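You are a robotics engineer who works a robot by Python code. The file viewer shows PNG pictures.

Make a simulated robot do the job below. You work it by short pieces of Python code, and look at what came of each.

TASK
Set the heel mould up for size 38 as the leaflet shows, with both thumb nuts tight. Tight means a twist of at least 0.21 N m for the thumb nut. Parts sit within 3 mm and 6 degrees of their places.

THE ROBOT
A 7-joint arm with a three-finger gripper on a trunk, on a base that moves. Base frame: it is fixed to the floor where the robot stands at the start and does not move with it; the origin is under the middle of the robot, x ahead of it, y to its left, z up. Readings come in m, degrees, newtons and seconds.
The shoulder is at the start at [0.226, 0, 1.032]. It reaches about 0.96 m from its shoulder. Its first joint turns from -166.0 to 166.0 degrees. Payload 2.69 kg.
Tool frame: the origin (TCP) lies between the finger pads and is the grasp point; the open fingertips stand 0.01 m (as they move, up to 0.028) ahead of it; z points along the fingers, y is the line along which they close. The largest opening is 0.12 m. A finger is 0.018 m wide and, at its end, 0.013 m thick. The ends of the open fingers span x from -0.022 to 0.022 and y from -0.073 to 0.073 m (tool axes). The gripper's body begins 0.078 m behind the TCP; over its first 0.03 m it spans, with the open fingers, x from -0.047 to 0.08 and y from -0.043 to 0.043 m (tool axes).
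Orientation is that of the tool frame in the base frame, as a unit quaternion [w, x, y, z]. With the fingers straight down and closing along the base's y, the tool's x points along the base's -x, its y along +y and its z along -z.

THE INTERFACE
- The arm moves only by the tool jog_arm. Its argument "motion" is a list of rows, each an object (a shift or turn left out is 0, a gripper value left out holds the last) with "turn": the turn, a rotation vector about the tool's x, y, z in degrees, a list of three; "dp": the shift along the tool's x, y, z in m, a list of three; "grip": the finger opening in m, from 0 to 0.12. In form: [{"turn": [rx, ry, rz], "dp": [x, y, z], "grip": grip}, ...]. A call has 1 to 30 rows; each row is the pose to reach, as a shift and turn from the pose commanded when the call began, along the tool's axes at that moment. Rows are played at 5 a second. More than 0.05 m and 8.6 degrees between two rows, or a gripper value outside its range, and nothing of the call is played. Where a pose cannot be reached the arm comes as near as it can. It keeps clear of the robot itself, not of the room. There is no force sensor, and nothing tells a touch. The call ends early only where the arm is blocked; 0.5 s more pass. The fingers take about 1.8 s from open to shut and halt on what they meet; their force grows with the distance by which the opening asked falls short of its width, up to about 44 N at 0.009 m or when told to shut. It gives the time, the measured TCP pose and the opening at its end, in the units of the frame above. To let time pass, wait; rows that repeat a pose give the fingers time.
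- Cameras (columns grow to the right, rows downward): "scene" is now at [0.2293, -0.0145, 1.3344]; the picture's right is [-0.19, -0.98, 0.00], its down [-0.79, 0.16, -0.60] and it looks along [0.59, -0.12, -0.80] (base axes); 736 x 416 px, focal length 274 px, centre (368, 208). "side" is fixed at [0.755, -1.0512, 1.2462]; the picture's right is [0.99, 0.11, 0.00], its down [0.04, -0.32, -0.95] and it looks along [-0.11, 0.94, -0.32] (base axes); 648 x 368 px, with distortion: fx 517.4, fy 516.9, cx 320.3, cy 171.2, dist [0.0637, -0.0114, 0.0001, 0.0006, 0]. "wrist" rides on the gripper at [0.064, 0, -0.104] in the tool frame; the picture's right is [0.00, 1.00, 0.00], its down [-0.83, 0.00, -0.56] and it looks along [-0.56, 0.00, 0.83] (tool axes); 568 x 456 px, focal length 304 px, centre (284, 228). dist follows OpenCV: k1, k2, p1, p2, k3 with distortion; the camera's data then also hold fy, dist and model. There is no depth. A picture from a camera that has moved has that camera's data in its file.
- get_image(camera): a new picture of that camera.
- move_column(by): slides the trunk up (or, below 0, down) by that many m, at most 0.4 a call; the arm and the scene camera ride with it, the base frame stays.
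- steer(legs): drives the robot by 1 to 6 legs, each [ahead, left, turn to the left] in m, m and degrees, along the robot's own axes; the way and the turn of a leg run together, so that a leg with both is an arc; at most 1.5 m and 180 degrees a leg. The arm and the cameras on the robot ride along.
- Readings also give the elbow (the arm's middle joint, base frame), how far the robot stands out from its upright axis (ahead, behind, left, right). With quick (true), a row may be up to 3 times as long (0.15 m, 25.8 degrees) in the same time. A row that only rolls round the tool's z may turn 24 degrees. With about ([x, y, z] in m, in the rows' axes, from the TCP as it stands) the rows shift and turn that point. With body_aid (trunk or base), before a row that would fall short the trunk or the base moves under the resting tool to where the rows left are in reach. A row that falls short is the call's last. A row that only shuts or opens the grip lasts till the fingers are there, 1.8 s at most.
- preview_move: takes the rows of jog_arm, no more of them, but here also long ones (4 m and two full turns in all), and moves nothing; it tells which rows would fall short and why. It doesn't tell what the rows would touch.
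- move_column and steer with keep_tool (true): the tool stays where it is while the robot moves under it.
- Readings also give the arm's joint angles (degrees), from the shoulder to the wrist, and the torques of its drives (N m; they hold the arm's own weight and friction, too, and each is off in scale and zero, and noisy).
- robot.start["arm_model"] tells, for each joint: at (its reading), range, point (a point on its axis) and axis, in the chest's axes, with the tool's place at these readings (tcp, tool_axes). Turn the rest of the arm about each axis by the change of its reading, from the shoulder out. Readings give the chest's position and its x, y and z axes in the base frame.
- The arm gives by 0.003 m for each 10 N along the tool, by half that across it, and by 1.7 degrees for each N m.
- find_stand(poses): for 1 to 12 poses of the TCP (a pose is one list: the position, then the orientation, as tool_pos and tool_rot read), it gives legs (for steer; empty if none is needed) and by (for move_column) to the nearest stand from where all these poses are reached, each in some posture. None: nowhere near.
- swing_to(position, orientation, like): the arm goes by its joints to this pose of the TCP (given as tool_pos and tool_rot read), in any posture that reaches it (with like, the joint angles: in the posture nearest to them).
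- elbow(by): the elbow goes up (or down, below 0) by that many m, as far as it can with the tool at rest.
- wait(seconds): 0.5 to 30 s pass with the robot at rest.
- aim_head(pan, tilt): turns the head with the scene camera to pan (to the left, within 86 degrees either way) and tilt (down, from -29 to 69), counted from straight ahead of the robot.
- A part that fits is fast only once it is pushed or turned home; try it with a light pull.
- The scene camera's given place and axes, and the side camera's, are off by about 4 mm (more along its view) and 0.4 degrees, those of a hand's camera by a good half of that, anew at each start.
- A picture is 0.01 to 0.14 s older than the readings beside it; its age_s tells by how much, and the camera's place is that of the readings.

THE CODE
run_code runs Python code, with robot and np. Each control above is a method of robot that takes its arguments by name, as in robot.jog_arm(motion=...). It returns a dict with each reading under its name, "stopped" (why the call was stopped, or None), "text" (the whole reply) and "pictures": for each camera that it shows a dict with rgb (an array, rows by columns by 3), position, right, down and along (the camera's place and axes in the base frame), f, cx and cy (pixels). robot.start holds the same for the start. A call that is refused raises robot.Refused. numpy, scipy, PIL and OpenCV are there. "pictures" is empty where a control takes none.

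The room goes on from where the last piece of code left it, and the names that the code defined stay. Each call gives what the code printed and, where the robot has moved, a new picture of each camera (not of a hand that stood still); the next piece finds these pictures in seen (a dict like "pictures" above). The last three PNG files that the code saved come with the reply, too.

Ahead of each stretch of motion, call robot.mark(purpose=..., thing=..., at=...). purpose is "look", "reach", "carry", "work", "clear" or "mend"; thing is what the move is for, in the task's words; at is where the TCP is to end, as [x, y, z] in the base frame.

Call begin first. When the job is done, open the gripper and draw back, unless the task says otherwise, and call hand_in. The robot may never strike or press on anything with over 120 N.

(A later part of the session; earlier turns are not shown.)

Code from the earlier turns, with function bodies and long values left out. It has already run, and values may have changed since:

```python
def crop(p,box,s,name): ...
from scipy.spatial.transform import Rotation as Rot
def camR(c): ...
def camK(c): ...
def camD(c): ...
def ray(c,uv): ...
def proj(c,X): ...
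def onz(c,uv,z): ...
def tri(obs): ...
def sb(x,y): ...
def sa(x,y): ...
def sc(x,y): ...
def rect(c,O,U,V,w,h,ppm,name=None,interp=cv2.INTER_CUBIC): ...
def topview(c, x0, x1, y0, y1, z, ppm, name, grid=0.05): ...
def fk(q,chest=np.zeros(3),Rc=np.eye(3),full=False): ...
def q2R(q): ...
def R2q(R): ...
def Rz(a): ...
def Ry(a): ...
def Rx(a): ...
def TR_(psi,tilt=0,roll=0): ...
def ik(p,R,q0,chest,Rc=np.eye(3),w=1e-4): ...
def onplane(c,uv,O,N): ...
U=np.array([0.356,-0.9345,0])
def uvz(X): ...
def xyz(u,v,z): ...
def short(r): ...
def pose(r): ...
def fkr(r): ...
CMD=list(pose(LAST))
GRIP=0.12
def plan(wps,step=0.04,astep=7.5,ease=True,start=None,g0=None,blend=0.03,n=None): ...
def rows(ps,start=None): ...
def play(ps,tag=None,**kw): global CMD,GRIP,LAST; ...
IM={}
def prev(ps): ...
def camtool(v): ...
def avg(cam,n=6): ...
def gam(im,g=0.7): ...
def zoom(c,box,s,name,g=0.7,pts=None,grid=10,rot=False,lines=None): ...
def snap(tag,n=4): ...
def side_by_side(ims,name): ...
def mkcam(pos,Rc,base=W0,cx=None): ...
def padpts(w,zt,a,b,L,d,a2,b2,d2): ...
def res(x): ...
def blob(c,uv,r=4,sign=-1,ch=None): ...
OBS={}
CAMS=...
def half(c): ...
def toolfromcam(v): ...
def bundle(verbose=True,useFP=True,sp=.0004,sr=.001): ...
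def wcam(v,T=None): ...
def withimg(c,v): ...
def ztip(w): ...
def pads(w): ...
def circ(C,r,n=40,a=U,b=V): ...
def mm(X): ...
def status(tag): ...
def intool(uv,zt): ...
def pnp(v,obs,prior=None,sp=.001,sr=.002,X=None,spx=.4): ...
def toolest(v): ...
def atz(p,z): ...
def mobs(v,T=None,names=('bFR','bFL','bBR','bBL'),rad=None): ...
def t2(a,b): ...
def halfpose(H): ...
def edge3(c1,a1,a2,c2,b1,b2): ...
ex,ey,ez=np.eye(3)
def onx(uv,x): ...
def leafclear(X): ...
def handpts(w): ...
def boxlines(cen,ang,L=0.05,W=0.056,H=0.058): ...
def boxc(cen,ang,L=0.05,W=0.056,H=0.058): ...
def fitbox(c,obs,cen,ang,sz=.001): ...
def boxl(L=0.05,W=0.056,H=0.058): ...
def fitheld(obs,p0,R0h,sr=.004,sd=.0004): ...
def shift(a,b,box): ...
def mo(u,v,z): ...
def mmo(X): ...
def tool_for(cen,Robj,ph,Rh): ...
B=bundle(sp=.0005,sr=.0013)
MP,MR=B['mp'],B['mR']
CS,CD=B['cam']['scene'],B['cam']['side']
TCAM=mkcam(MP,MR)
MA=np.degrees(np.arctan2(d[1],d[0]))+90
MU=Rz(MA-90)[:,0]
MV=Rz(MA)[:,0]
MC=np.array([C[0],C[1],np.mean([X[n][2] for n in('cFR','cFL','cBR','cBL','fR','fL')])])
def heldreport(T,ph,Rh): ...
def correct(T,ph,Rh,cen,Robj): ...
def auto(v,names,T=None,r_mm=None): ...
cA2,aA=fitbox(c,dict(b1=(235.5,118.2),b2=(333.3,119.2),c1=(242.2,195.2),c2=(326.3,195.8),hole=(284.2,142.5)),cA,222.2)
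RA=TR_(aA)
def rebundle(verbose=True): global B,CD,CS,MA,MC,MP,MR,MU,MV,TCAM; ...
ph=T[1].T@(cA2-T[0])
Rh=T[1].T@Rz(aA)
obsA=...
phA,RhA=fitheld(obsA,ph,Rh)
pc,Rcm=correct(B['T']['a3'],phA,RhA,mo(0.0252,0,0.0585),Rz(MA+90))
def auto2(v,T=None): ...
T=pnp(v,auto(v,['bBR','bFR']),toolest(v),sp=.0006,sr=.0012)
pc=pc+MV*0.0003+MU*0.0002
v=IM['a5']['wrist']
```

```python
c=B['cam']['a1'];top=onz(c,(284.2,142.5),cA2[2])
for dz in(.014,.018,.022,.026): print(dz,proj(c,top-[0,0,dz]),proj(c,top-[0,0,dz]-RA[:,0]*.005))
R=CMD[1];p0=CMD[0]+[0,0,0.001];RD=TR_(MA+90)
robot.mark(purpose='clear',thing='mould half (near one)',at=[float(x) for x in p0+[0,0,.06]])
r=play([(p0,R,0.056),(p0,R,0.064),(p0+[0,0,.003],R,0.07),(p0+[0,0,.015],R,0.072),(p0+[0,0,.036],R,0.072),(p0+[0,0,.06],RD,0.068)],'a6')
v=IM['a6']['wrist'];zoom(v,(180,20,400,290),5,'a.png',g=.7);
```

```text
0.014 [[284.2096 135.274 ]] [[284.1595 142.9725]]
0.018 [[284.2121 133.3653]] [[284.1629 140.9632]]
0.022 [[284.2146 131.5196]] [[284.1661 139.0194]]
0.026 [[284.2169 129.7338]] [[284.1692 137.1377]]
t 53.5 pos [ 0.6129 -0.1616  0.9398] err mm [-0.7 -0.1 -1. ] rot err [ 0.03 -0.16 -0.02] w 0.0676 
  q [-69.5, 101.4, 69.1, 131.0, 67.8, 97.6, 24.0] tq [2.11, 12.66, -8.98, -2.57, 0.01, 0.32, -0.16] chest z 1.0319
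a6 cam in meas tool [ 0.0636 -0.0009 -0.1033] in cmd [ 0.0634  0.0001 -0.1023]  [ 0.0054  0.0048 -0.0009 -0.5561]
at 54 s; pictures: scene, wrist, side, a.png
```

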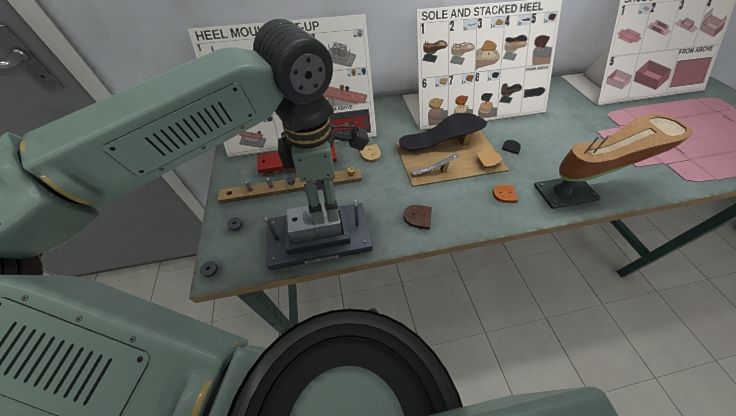

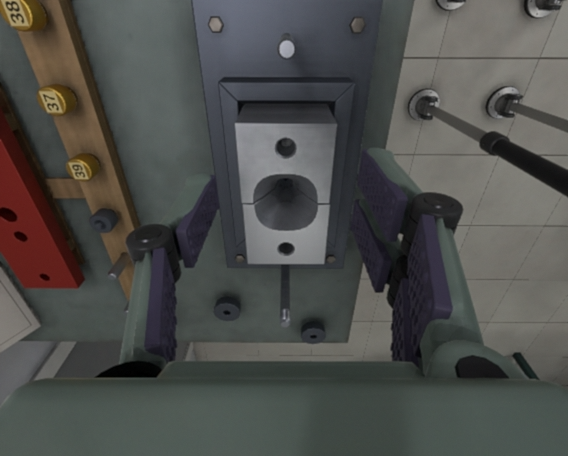

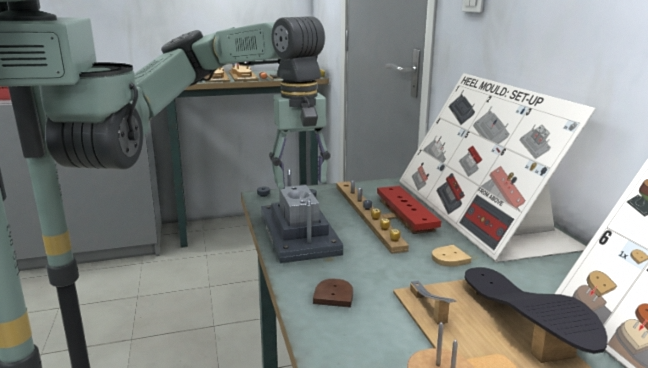

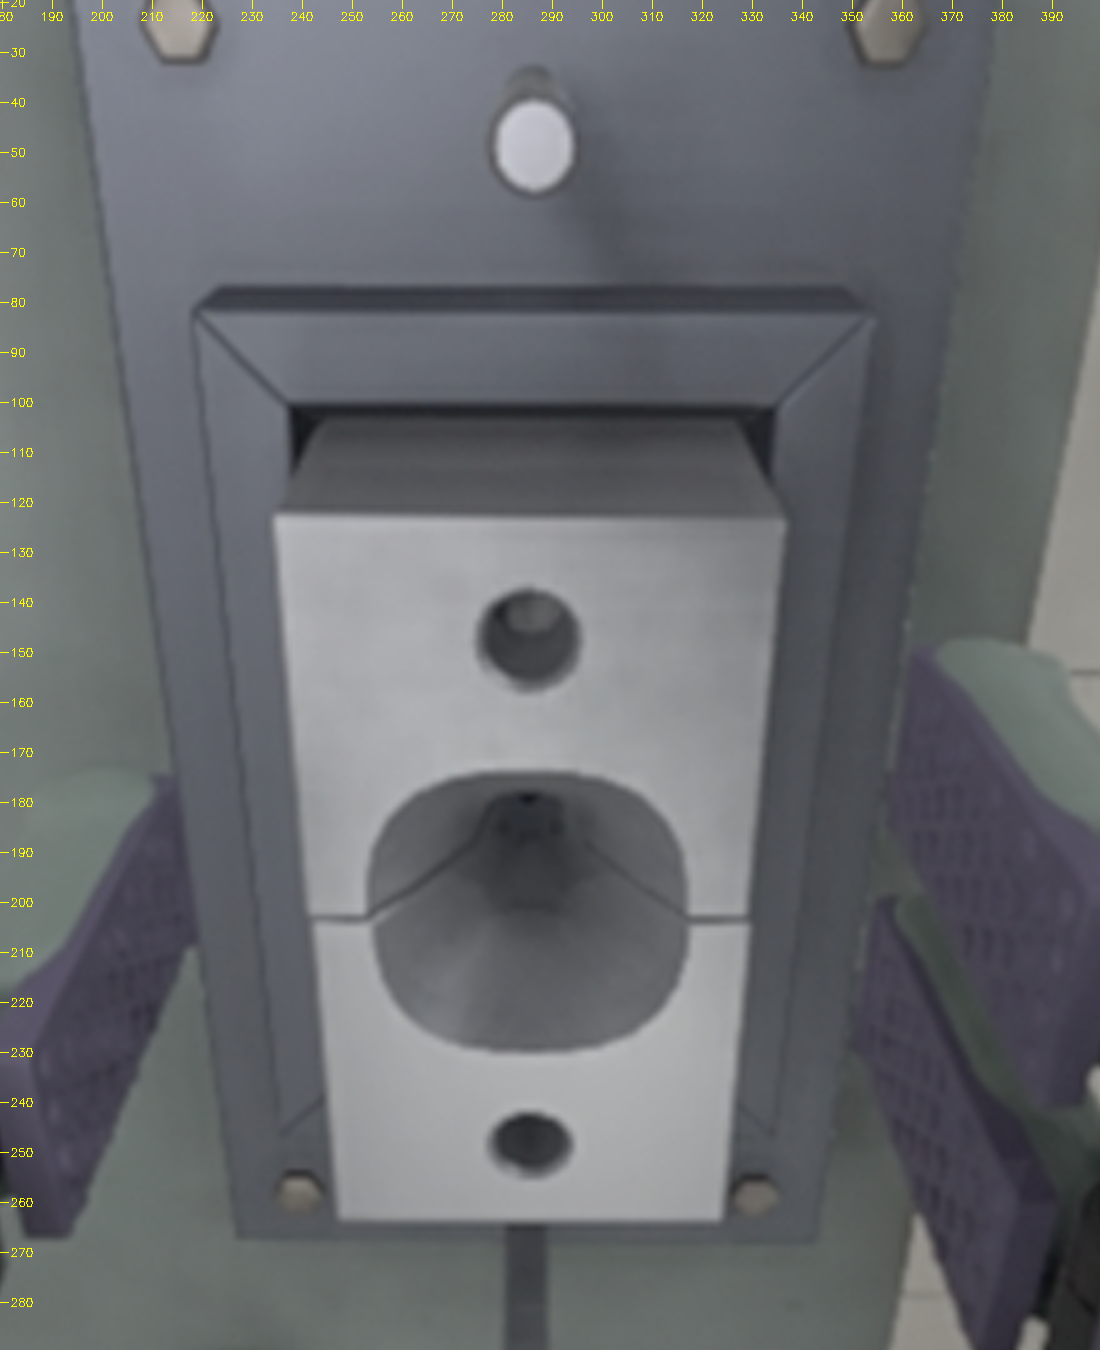

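```python
CAMS['a6']=v;CAMS['a5']=IM['a5']['wrist']
OBS['a6']=dict(sR=(286.4,48.8),oBR=(218,81.5),oFR=(354.7,82),iBR=(237.3,100.3),iFR=(334.7,101),hR=(285.3,147.5),hL=(285.6,248.4),bBL=(239.2,258.6),bFL=(330.8,259),cBL=(226.5,267.4),cFL=(343,268),**auto(v,['nn','nf','h1','h2']))
OBS['a5']=dict(hR=(286.7,197.1),hL=(286.6,315.6),oBR=(195.5,102),oFR=(381,102.7),iBR=(221.3,125.5),iFR=(353.3,126),sR=blob(CAMS['a5'],(290,68),17,1),cBL=(215.8,313),cFL=(354.5,314))
OBS['side'].update(hR=(302,200.6),hL=(293.6,187.8))
rebundle(False);print({n:mmo(B['X'][n]) for n in('hL','hR','sL','sR','d1','d2')})
for k in B['T']:
    if 'cmd' in CAMS[k]: print(k,mm(B['T'][k][0]-CAMS[k]['cmd'][0]),np.round(np.degrees(uvz(Rot.from_matrix(B['T'][k][1]@CAMS[k]['cmd'][1].T).as_rotvec())),2))
RD=TR_(MA+90);gD=B['X']['d2']+[0,0,0.028-0.015]-RD[:,1]*0.0006
robot.mark(purpose='reach',thing='dowel',at=[float(x) for x in gD])
ps=plan([(mo(-0.02,0.07,0.125),RD,0.045),(gD+[0,0,0.065],RD,0.024),(gD+[0,0,0.028],RD,0.022)],step=0.035,blend=.025)
r=play(ps,'d1');status('d1')
v=IM['d1']['wrist'];c=wcam(v,toolest(v));zoom(v,(200,60,380,300),5,'a.png',g=.7,pts=proj(c,[B['X'][n] for n in('d1','d2','dp','rh')]));
```

```text
[343.1 516.  820.4] 21.33124379792048
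{'hL': array([-35.9,  -0.3,  60.1]), 'hR': array([36.7,  0.3, 60.8]), 'sL': array([-85.8,   0.2,  84.6]), 'sR': array([85.9,  0.2, 84.9]), 'd1': array([-149.6,  160.1,   20.5]), 'd2': array([-99.7, 160. ,  21.1])}
m1 [-0.2  0.3 -0.3] [-0.17  0.22  0.14]
p1 [-0.1 -0.  -0.6] [ 0.08 -0.    0.04]
p2 [-0.9 -0.1  0.8] [0.12 0.04 0.1 ]
p4 [-0.4 -0.4 -0.2] [0.06 0.06 0.14]
p6 [ 0.3 -0.9 -0.1] [-0.05  0.13  0.1 ]
b5 [ 1.   0.4 -1. ] [ 0.05  0.14 -0.12]
b8 [ 1.6 -0.  -1. ] [ 0.14 -0.24 -0.06]
a3 [ 0.1  0.5 -0.5] [ 0.01 -0.19  0.07]
a1 [ 0.4  0.7 -1.2] [-0.17 -0.07  0.03]
a2 [-0.6  0.4 -0.5] [-0.12  0.03  0.12]
a6 [-0.4 -0.  -0.7] [ 0.19  0.06 -0.01]
a5 [-0.6  0.5  1. ] [-0.01 -0.    0.07]
t 56.1 pos [0.7176 0.0164 0.8821] err mm [-0.1  2.  -0.4] rot err [0.   0.41 0.02] w 0.0222 
  q [-65.7, 98.3, 84.5, 99.3, 80.8, 94.3, 54.8] tq [1.7, 17.38, -11.49, -0.62, -0.02, 0.31, -0.12] chest z 1.0316
d1 cam in meas tool [ 0.0657 -0.0017 -0.1036] in cmd [ 0.0641 -0.0031 -0.103 ]  [ 0.0055 -0.0047  0.0069 -0.5577]
tool(cam) uvz [243.6 677.8 881.3] cmd [242.  675.8 882.5] meas [240.1 676.4 882.1] rot-cmd [-0.31  0.2   0.04]
at 56 s; pictures: scene, wrist, side, a.png
```

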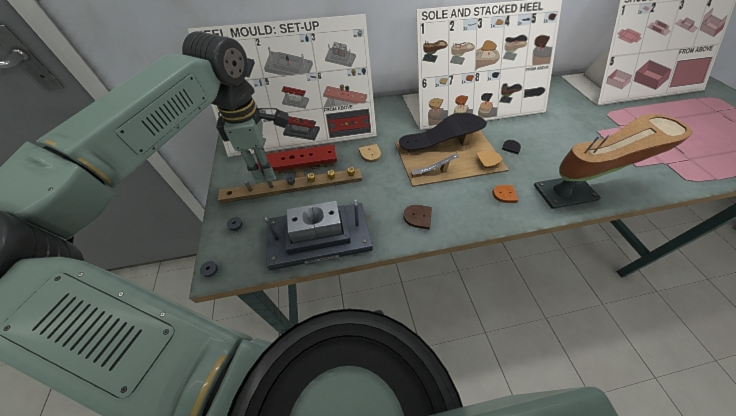

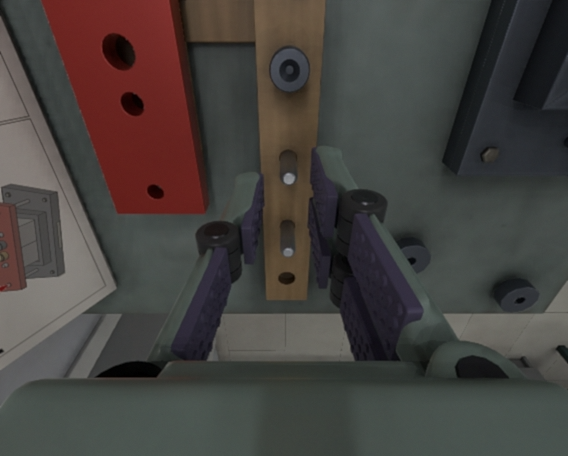

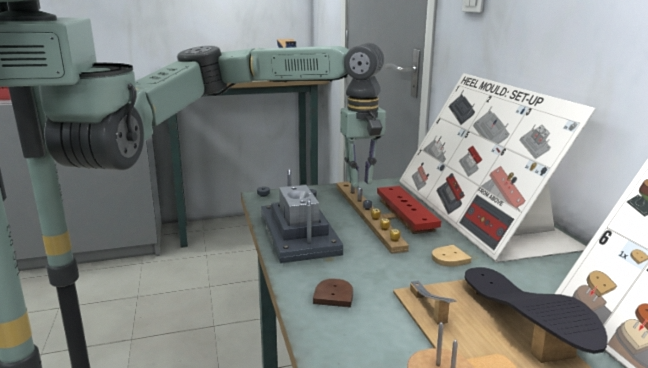

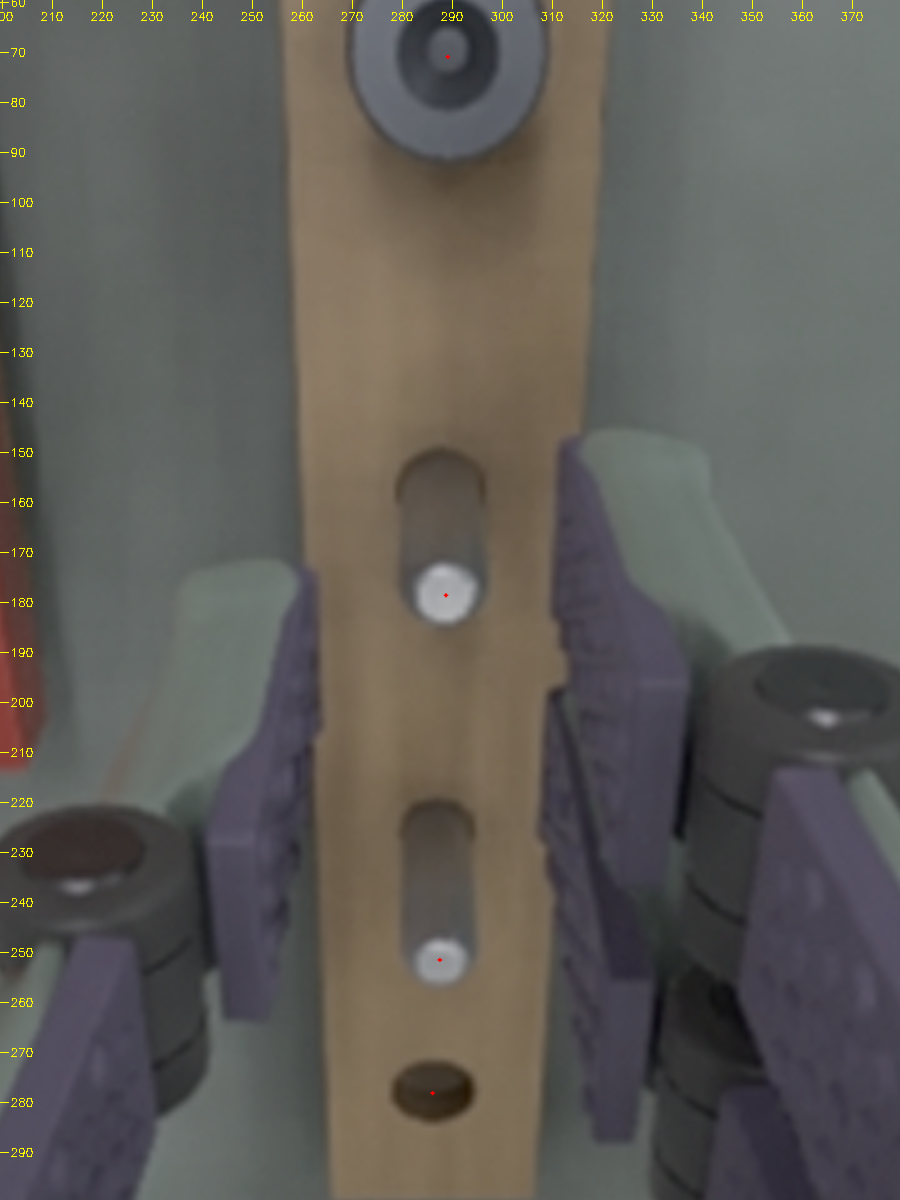

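```python
CAMS['d1']=v
OBS['d1']=dict(d2=(288.7,178.2),d1=(287.5,251.8),dp=(289.2,70),rh=(286.2,277.7),**auto(v,['h1','h2','h3','nn']))
OBS['d1']['h3']=blob(v,(119,51),23,-1,0);OBS['d1']['h2']=blob(v,(132,103),16,-1,0)
T=pnp(v,OBS['d1'],toolest(v),sp=.0006,sr=.0012)
dt=T[1].T@(onz(wcam(v,T),OBS['d1']['d2'],B['X']['d2'][2])-T[0]);print(dt*1e3)
g=CMD[0]+T[1]@(dt-[0,0.0006,0.013]);R=CMD[1]
ps=[(g+[0,0,z],R,w_) for z,w_ in((0.021,.022),(0.011,.021),(0.003,.019),(0,.017),(0,.012),(0,.007),(0,.0035),(0,.0035),(0,.0035))]
r=play(ps,'d2');status('d2')
v=IM['d2']['wrist'];side_by_side([zoom(v,(240,140,340,270),8,None,g=.55),zoom(IM['d2']['side'],(340,165,380,215),16,None)],'a.png')
```

```text
pnp [241.4 676.7 881.5] d [-0.5  0.1 -0.4] drot [-0.03  0.04  0.01] res [ 0.1 -0.3  0.  -0.6 -0.  -0.4 -0.2  0.2  0.1 -0.   0.2  0.3 -0.2  0.4 -0.1  0.6]
[ 0.6067  1.3121 40.0323]
t 58.4 pos [0.7175 0.0142 0.8556] err mm [0.4 0.6 0.1] rot err [ 0.12 -0.22  0.02] w 0.0079 
  q [-66.2, 96.4, 86.6, 100.9, 83.3, 91.9, 54.1] tq [1.59, 17.56, -10.87, 0.56, -0.41, 0.61, -0.12] chest z 1.0316
d2 cam in meas tool [ 0.0639 -0.0001 -0.1029] in cmd [ 0.0636 -0.0003 -0.103 ]  [ 0.0039  0.0033 -0.0005 -0.5577]
tool(cam) uvz [243.6 675.  854.3] cmd [242.6 674.9 855.5] meas [242.2 675.6 855.6] rot-cmd [ 0.14  0.2  -0.05]
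at 58 s; pictures: scene, wrist, side, a.png
```

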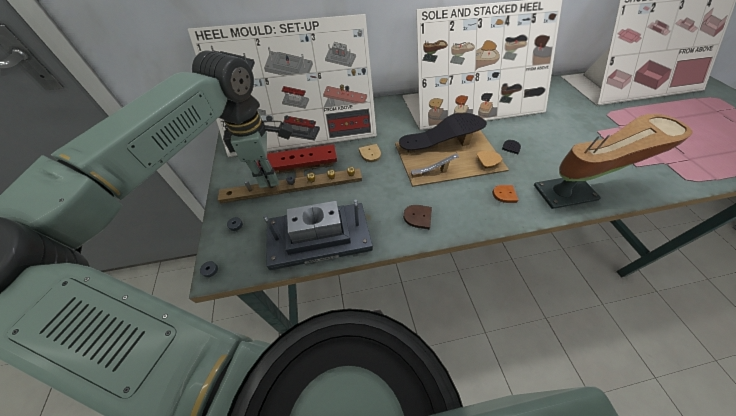

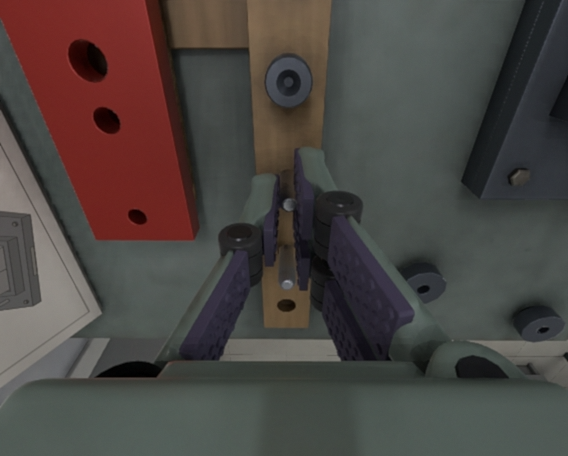

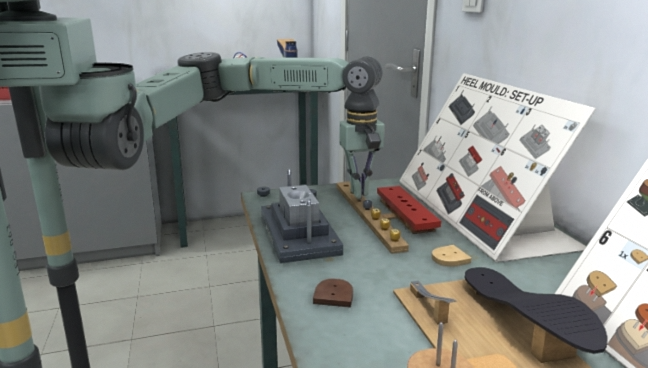

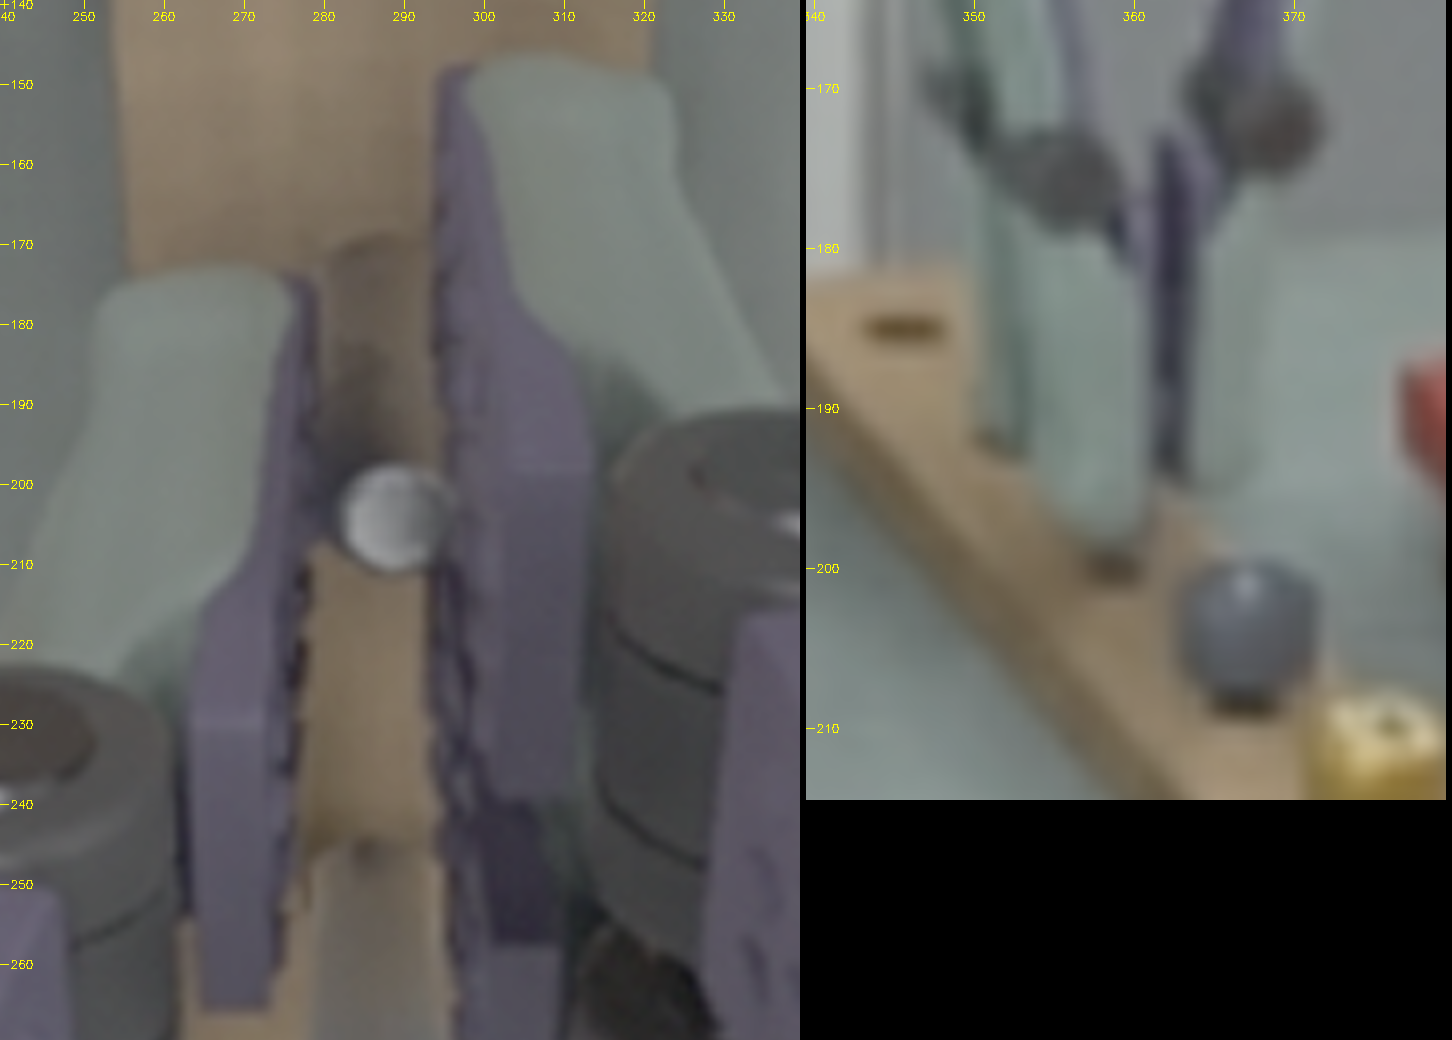

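```python
dtop=intool((288.7,204.3),0.0133);print(dtop)
p0=CMD[0].copy();R=RD
tg=B['X']['hR']+[0,0,0.053+0.009]-R@[dtop[0],dtop[1],0]
robot.mark(purpose='carry',thing='dowel',at=[float(x) for x in tg])
ps=[(p0+[0,0,z],R,GRIP) for z in(0.004,0.011,0.022)]
ps+=plan([(p0+[0,0,0.06]+xyz(.005,-.005,0),R),(mo(-0.03,0.08,0.145),R),(tg+[0,0,0.022],R),(tg,R)],step=0.033,start=ps[-1][:2],blend=0.022)
r=play(ps,'d3');status('d3')
v=IM['d3']['wrist'];T=toolest(v);c=wcam(v,T)
side_by_side([zoom(v,(240,130,340,270),8,None,g=.55),zoom(IM['d3']['side'],(280,160,325,215),16,None)],'a.png')
zoom(IM['d3']['scene'],(300,175,360,235),16,'b.png');
```

```text
[-0.0001  0.001   0.0133]
t 61.4 pos [ 0.6189 -0.1709  0.9428] err mm [-0.1 -0.2 -0.4] rot err [0.06 0.09 0.02] w 0.0071 
  q [-69.0, 106.5, 71.1, 130.2, 65.2, 93.2, 24.4] tq [1.51, 11.42, -9.46, -2.92, -0.14, 0.32, -0.07] chest z 1.0316
d3 cam in meas tool [ 0.0645 -0.0012 -0.1049] in cmd [ 0.0648 -0.0012 -0.1044]  [ 0.0051 -0.0027  0.0051 -0.5558]
tool(cam) uvz [382.3 518.  943.3] cmd [379.8 517.7 943.2] meas [380.  517.5 942.8] rot-cmd [-0.2   0.07  0.02]
at 61 s; pictures: scene, wrist, side, a.png, b.png
```

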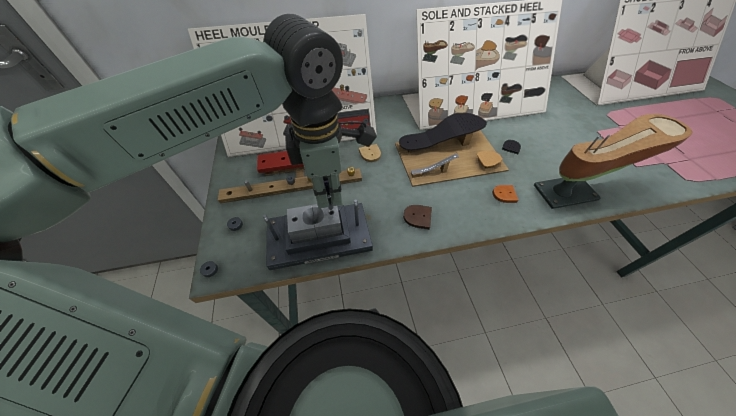

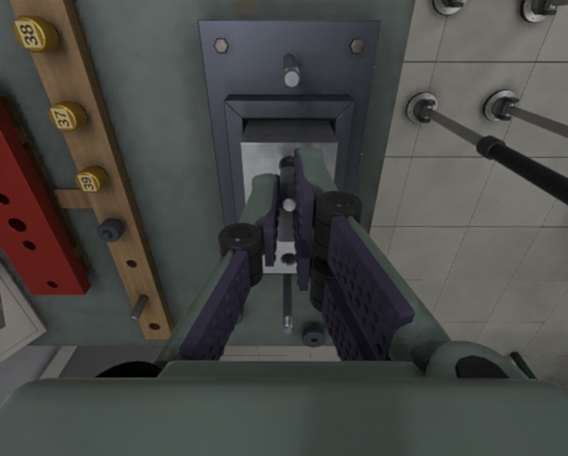

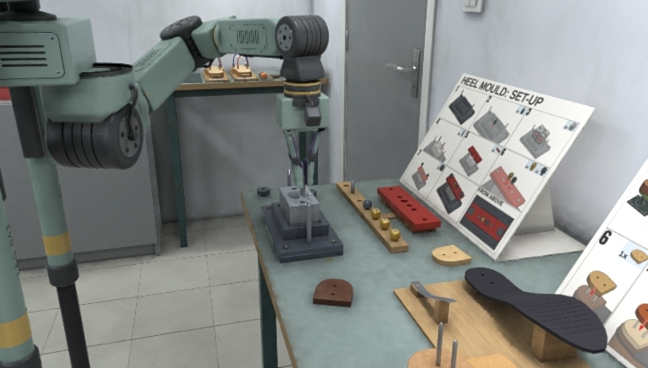

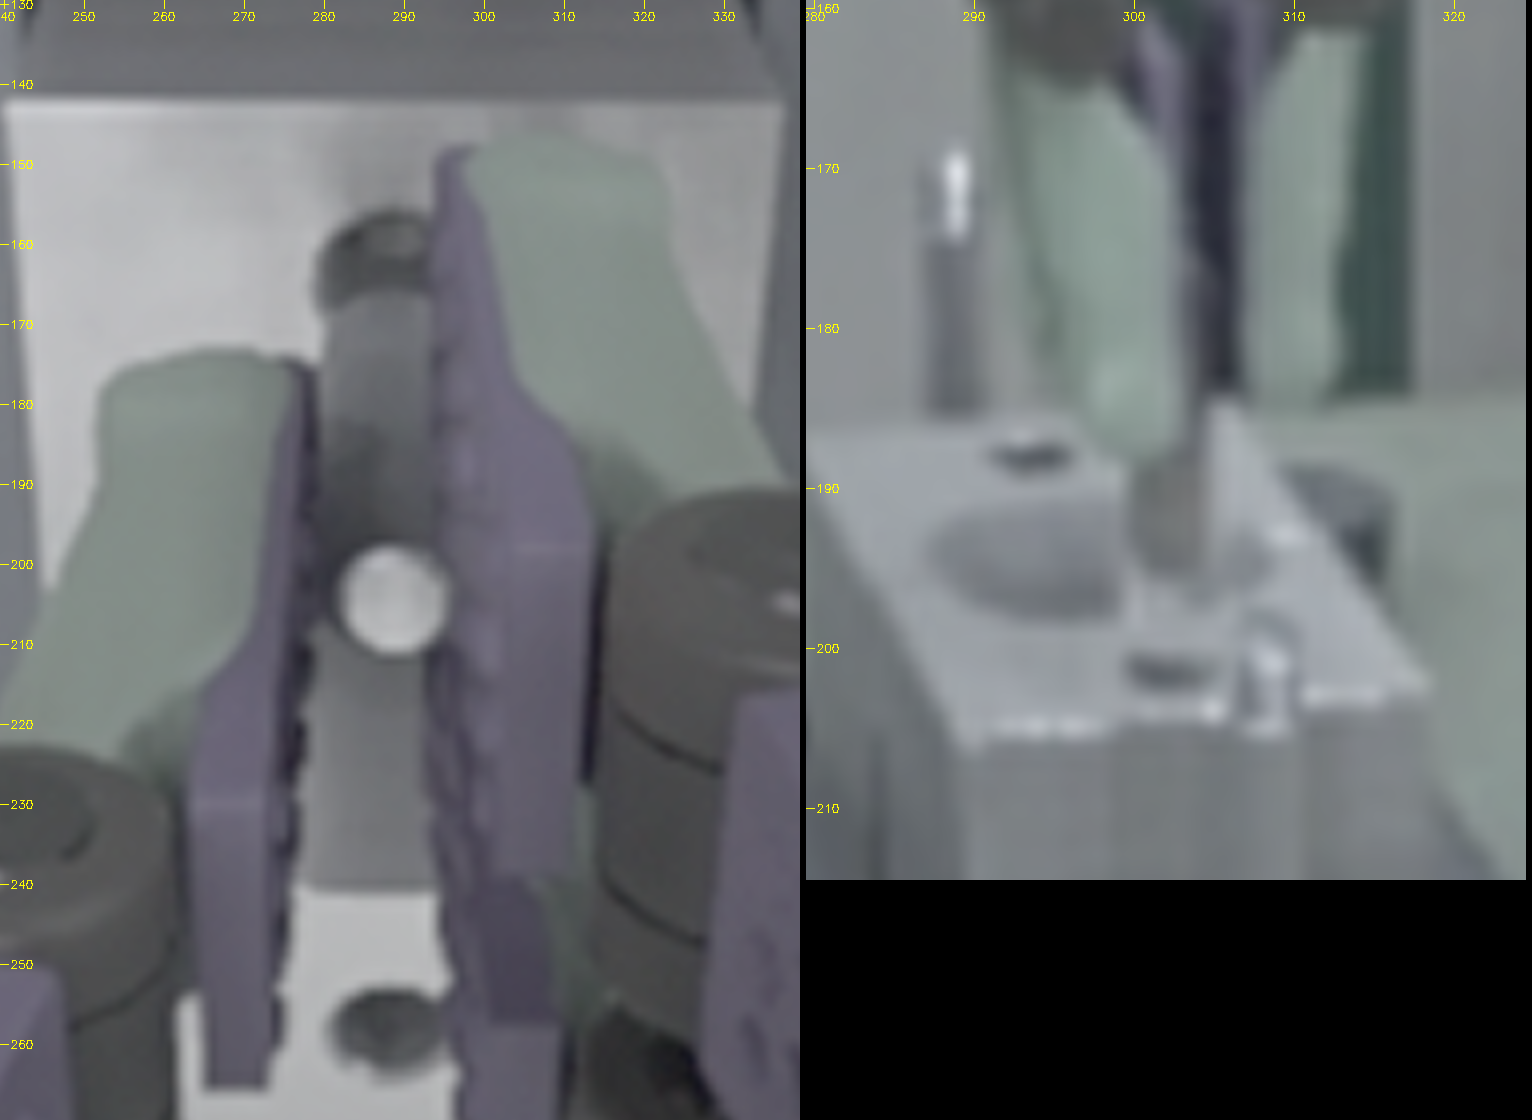

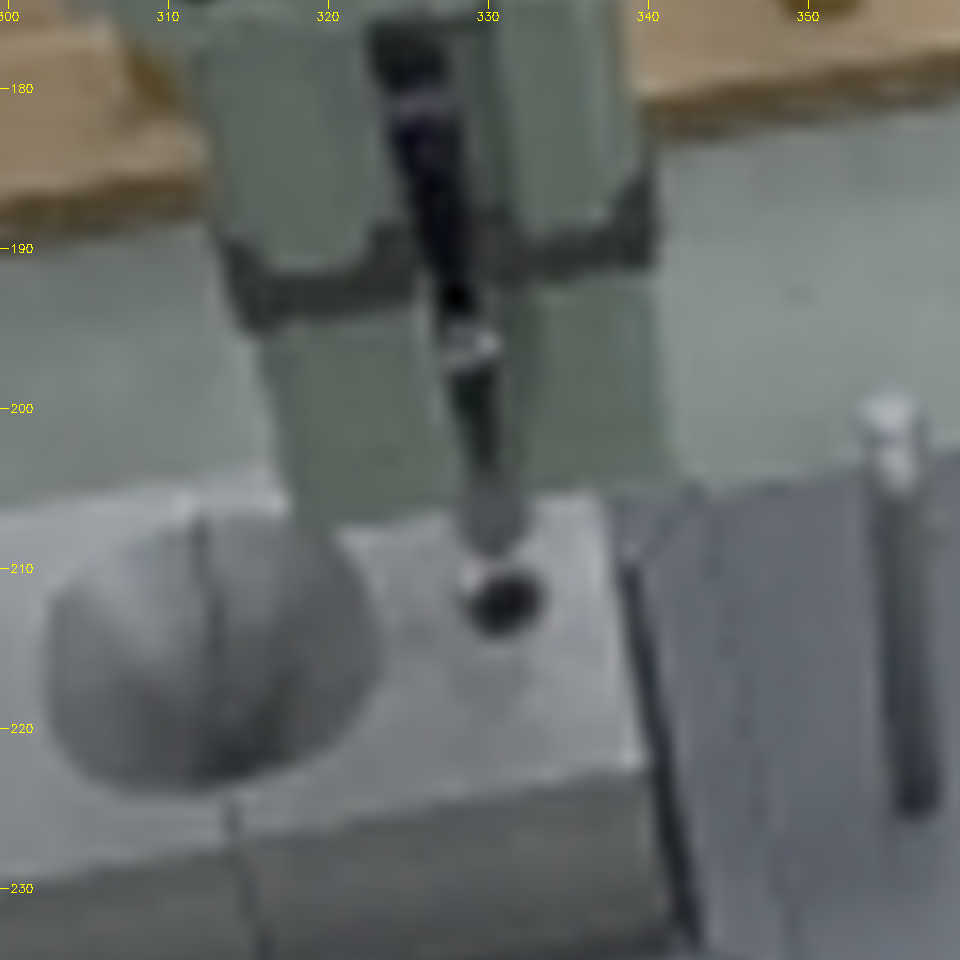

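```python
o=auto(v,['bBR','bFR','nn','rh','h1','h2']);o.update(sR=blob(v,(292,78),10,1),hL=(288.3,258.8),cBR=(198.5,20),cFR=(381,20))
o.pop('cBR');o.pop('cFR')
T=pnp(v,o,toolest(v),sp=.0006,sr=.0012);c=wcam(v,T)
def cyl(top,axis,L,rad,ch=.0012):
    a=np.cross(axis,U);a/=np.linalg.norm(a);b=np.cross(axis,a)
    return [circ(top,rad-ch,a=a,b=b),circ(top+axis*(L-ch),rad,a=a,b=b),circ(top+axis*L,rad-ch,a=a,b=b)]
top=T[0]+T[1]@dtop;print('top',mmo(top),'hole',mmo(B['X']['hR']),'hole seen',mmo(onz(c,(289.2,165.5),B['X']['hR'][2])))
Ls=cyl(top,T[1][:,2],0.039,.0045);Hc=circ(B['X']['hR'],.0062)
def show3(tag,c,Ls,H,wb=(260,145,320,220),name='a.png',sz=(13,12)):
    cen=np.mean(H,0);a=proj(CD,cen)[0].astype(int);b=proj(CS,cen)[0].astype(int)
    f=lambda cc:[proj(cc,l) for l in Ls]+[(proj(cc,H),(255,0,0))]
    side_by_side([zoom(IM[tag]['wrist'],wb,600/(wb[2]-wb[0]),None,g=.55,lines=f(c)),zoom(IM[tag]['side'],(a[0]-sz[0],a[1]-28,a[0]+sz[0],a[1]+10),20,None,lines=f(CD)),zoom(IM[tag]['scene'],(b[0]-sz[1],b[1]-26,b[0]+sz[1],b[1]+12),20,None,lines=f(CS))],name)
show3('d3',c,Ls,Hc)
```

```text
pnp [380.3 518.2 943.1] d [-0.5  0.4 -0. ] drot [-0.05 -0.02 -0.03] res [-0.2 -0.   1.2  0.4 -0.1 -0.   0.  -0.1 -0.1 -0.1  0.   0.3 -0.6  0.1 -0.2 -0.6]
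top [ 37.1   0.8 109.4] hole [36.7  0.3 60.8] hole seen [35.9 -0.2 60.8]
at 61 s; pictures: a.png
```

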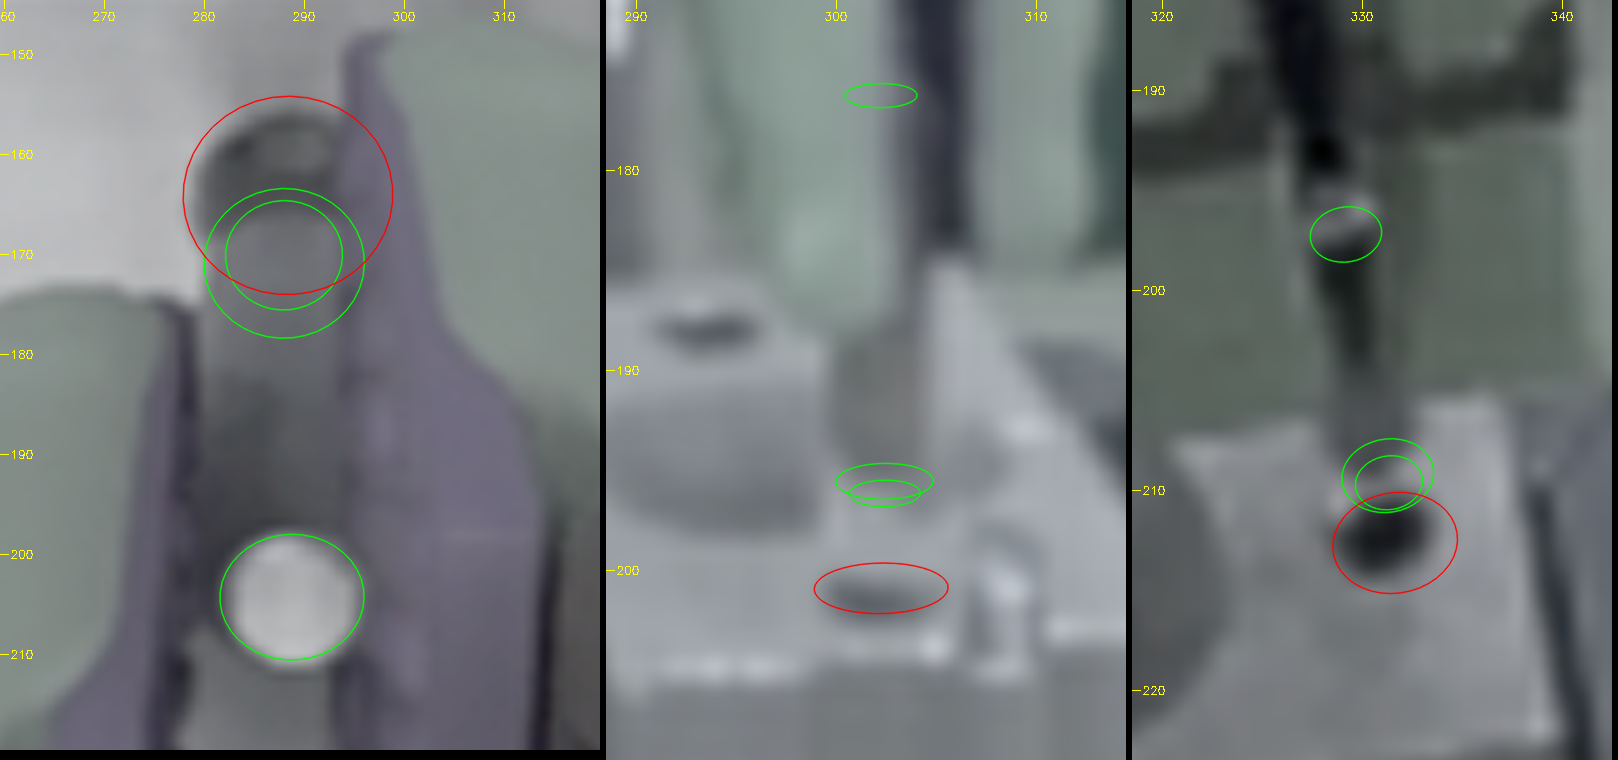

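```python
p0=CMD[0]-MU*0.0009-MV*0.0009;R=CMD[1]
robot.mark(purpose='carry',thing='dowel',at=[float(x) for x in p0-[0,0,.028]])
r=play([(p0-[0,0,z],R,GRIP) for z in(0.004,0.008,0.011,0.014,0.017,0.021,0.025,0.028)],'d4');status('d4')
v=IM['d4']['wrist'];print(shift(IM['d3']['wrist'],v,(278,194,298,215)))
o=auto(v,['bBR','bFR','nn','rh','h1','h2']);T=pnp(v,o,toolest(v),sp=.0006,sr=.0012);c=wcam(v,T)
top=T[0]+T[1]@dtop;print('top',mmo(top));show3('d4',c,cyl(top,T[1][:,2],0.036,.0045),Hc)
```

```text
t 63.4 pos [ 0.6179 -0.1694  0.9161] err mm [0.1 0.7 0.9] rot err [ 0.    0.   -0.14] w 0.0071 
  q [-69.2, 104.7, 74.7, 132.3, 68.9, 91.0, 23.8] tq [1.89, 11.74, -9.31, -2.18, -0.11, 0.4, -0.08] chest z 1.0316
d4 cam in meas tool [ 0.0644 -0.0011 -0.103 ] in cmd [ 0.0638 -0.0013 -0.1039]  [ 0.0031 -0.0014  0.003  -0.556 ]
tool(cam) uvz [380.4 517.4 914.8] cmd [378.9 516.8 915.2] meas [378.3 517.1 916.1] rot-cmd [-0.12  0.07 -0.1 ]
(array([ 0.1 , -0.07], dtype=float32), 0.925)
pnp [379.1 516.7 915.4] d [-0.1 -0.3  0. ] drot [-0.06 -0.06 -0.03] res [-0.6 -0.   0.6  0.3 -0.1 -0.3  0.2 -0.1]
top [35.9 -0.6 81.7]
at 63 s; pictures: scene, wrist, side, a.png
```

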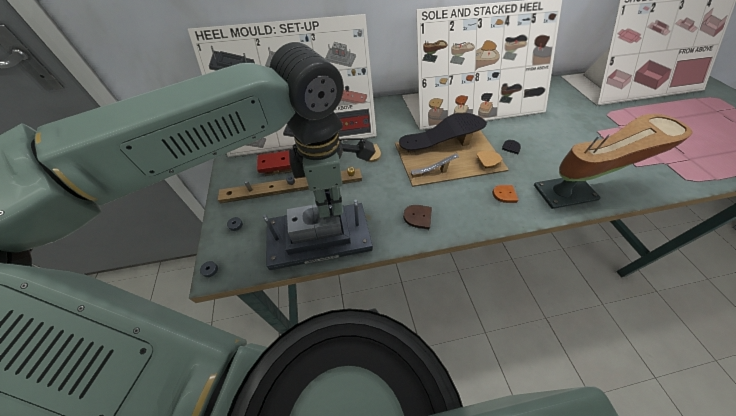

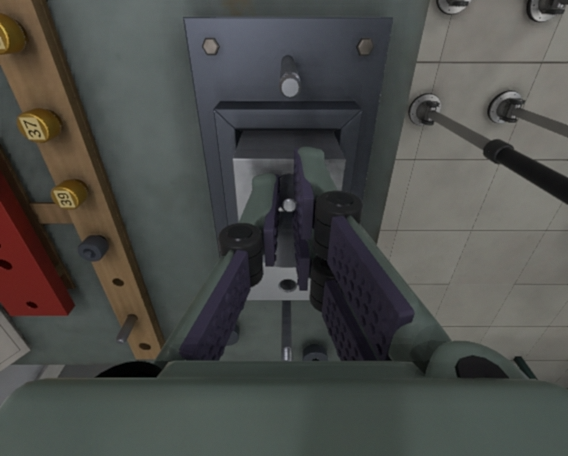

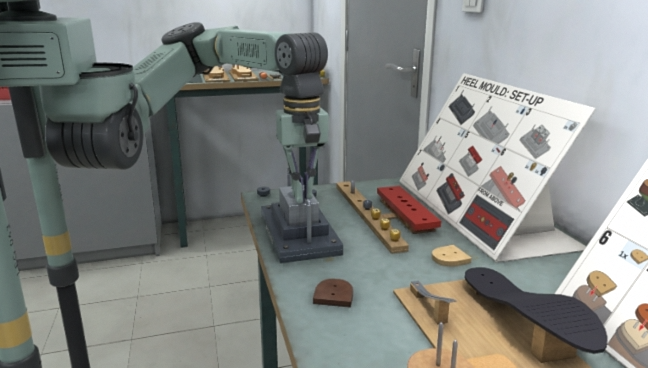

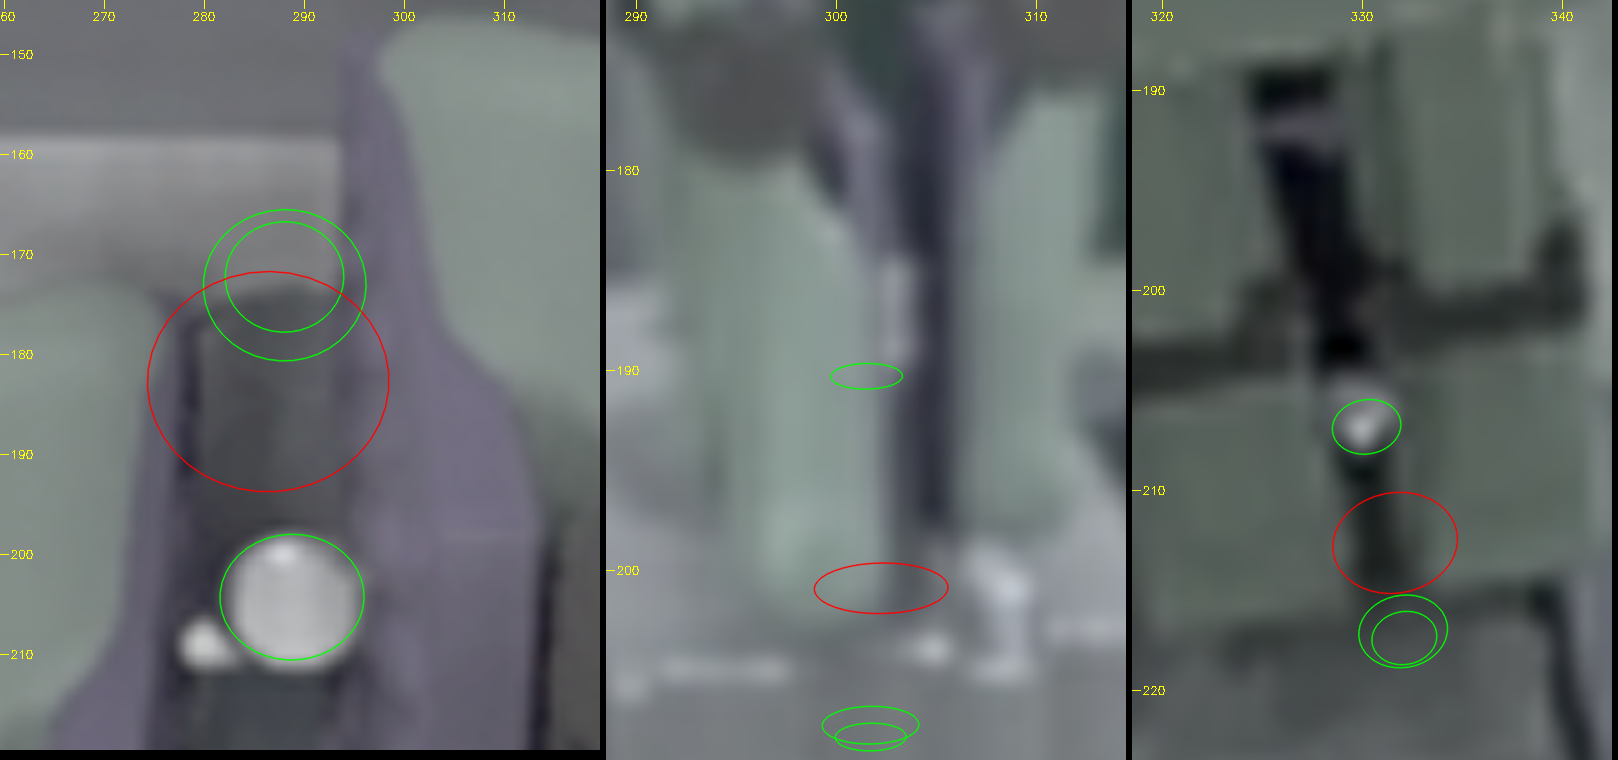

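```python
p0=CMD[0]-[0,0,0.0035];R=CMD[1]
r=play([(p0+[0,0,.0012],R,GRIP),(p0,R,GRIP)],'d5');status('d5');print(shift(IM['d4']['wrist'],IM['d5']['wrist'],(278,194,298,215)))
robot.mark(purpose='clear',thing='dowel',at=[float(x) for x in p0+[0,0,.04]])
r=play([(p0,R,0.011),(p0,R,0.018),(p0+[0,0,.004],R,0.022),(p0+[0,0,.018],R,0.022),(p0+[0,0,.04],R,0.022)],'d6')
v=IM['d6']['wrist'];o=auto(v,['bBR','bFR','nn','rh','h1','h2']);T=pnp(v,o,toolest(v),sp=.0006,sr=.0012);c=wcam(v,T)
show3('d6',c,cyl(mo(.036,0,.078),-ez,0.018,.0045),Hc,wb=(255,130,320,205))
```

```text
t 64.1 pos [ 0.6182 -0.1706  0.9127] err mm [ 0.4 -0.5  1. ] rot err [-0.09  0.06  0.02] w 0.0071 
  q [-69.2, 104.6, 75.1, 132.4, 69.2, 90.9, 23.8] tq [1.72, 11.47, -8.26, -1.74, 0.08, 0.3, -0.08] chest z 1.0317
d5 cam in meas tool [ 0.0631 -0.0015 -0.104 ] in cmd [ 0.0636 -0.0019 -0.1051]  [ 0.0047 -0.0013  0.0037 -0.5545]
tool(cam) uvz [380.3 517.9 912.4] cmd [378.9 516.8 911.7] meas [379.5 517.  912.7] rot-cmd [-0.12 -0.02 -0.01]
(array([0.05, 0.61], dtype=float32), 0.919)
t 66.0 pos [ 0.6183 -0.1688  0.952 ] err mm [0.5 1.3 0.3] rot err [0.   0.   0.02] w 0.0223 
  q [-69.3, 106.8, 69.8, 129.7, 64.1, 94.0, 24.7] tq [2.29, 12.36, -9.19, -3.05, -0.1, 0.39, -0.07] chest z 1.0316
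d6 cam in meas tool [ 0.064  -0.0001 -0.1036] in cmd [ 0.063  -0.0011 -0.1039]  [ 0.0064  0.0007  0.003  -0.5557]
pnp [379.3 516.6 951.5] d [ 0.5 -0.6 -0.2] drot [-0.05 -0.06 -0.05] res [-0.4  0.   0.6  0.1 -0.1 -0.1 -0.1 -0.2 -0.  -0.3  0.1  0.1]
at 66 s; pictures: scene, wrist, side, a.png
```

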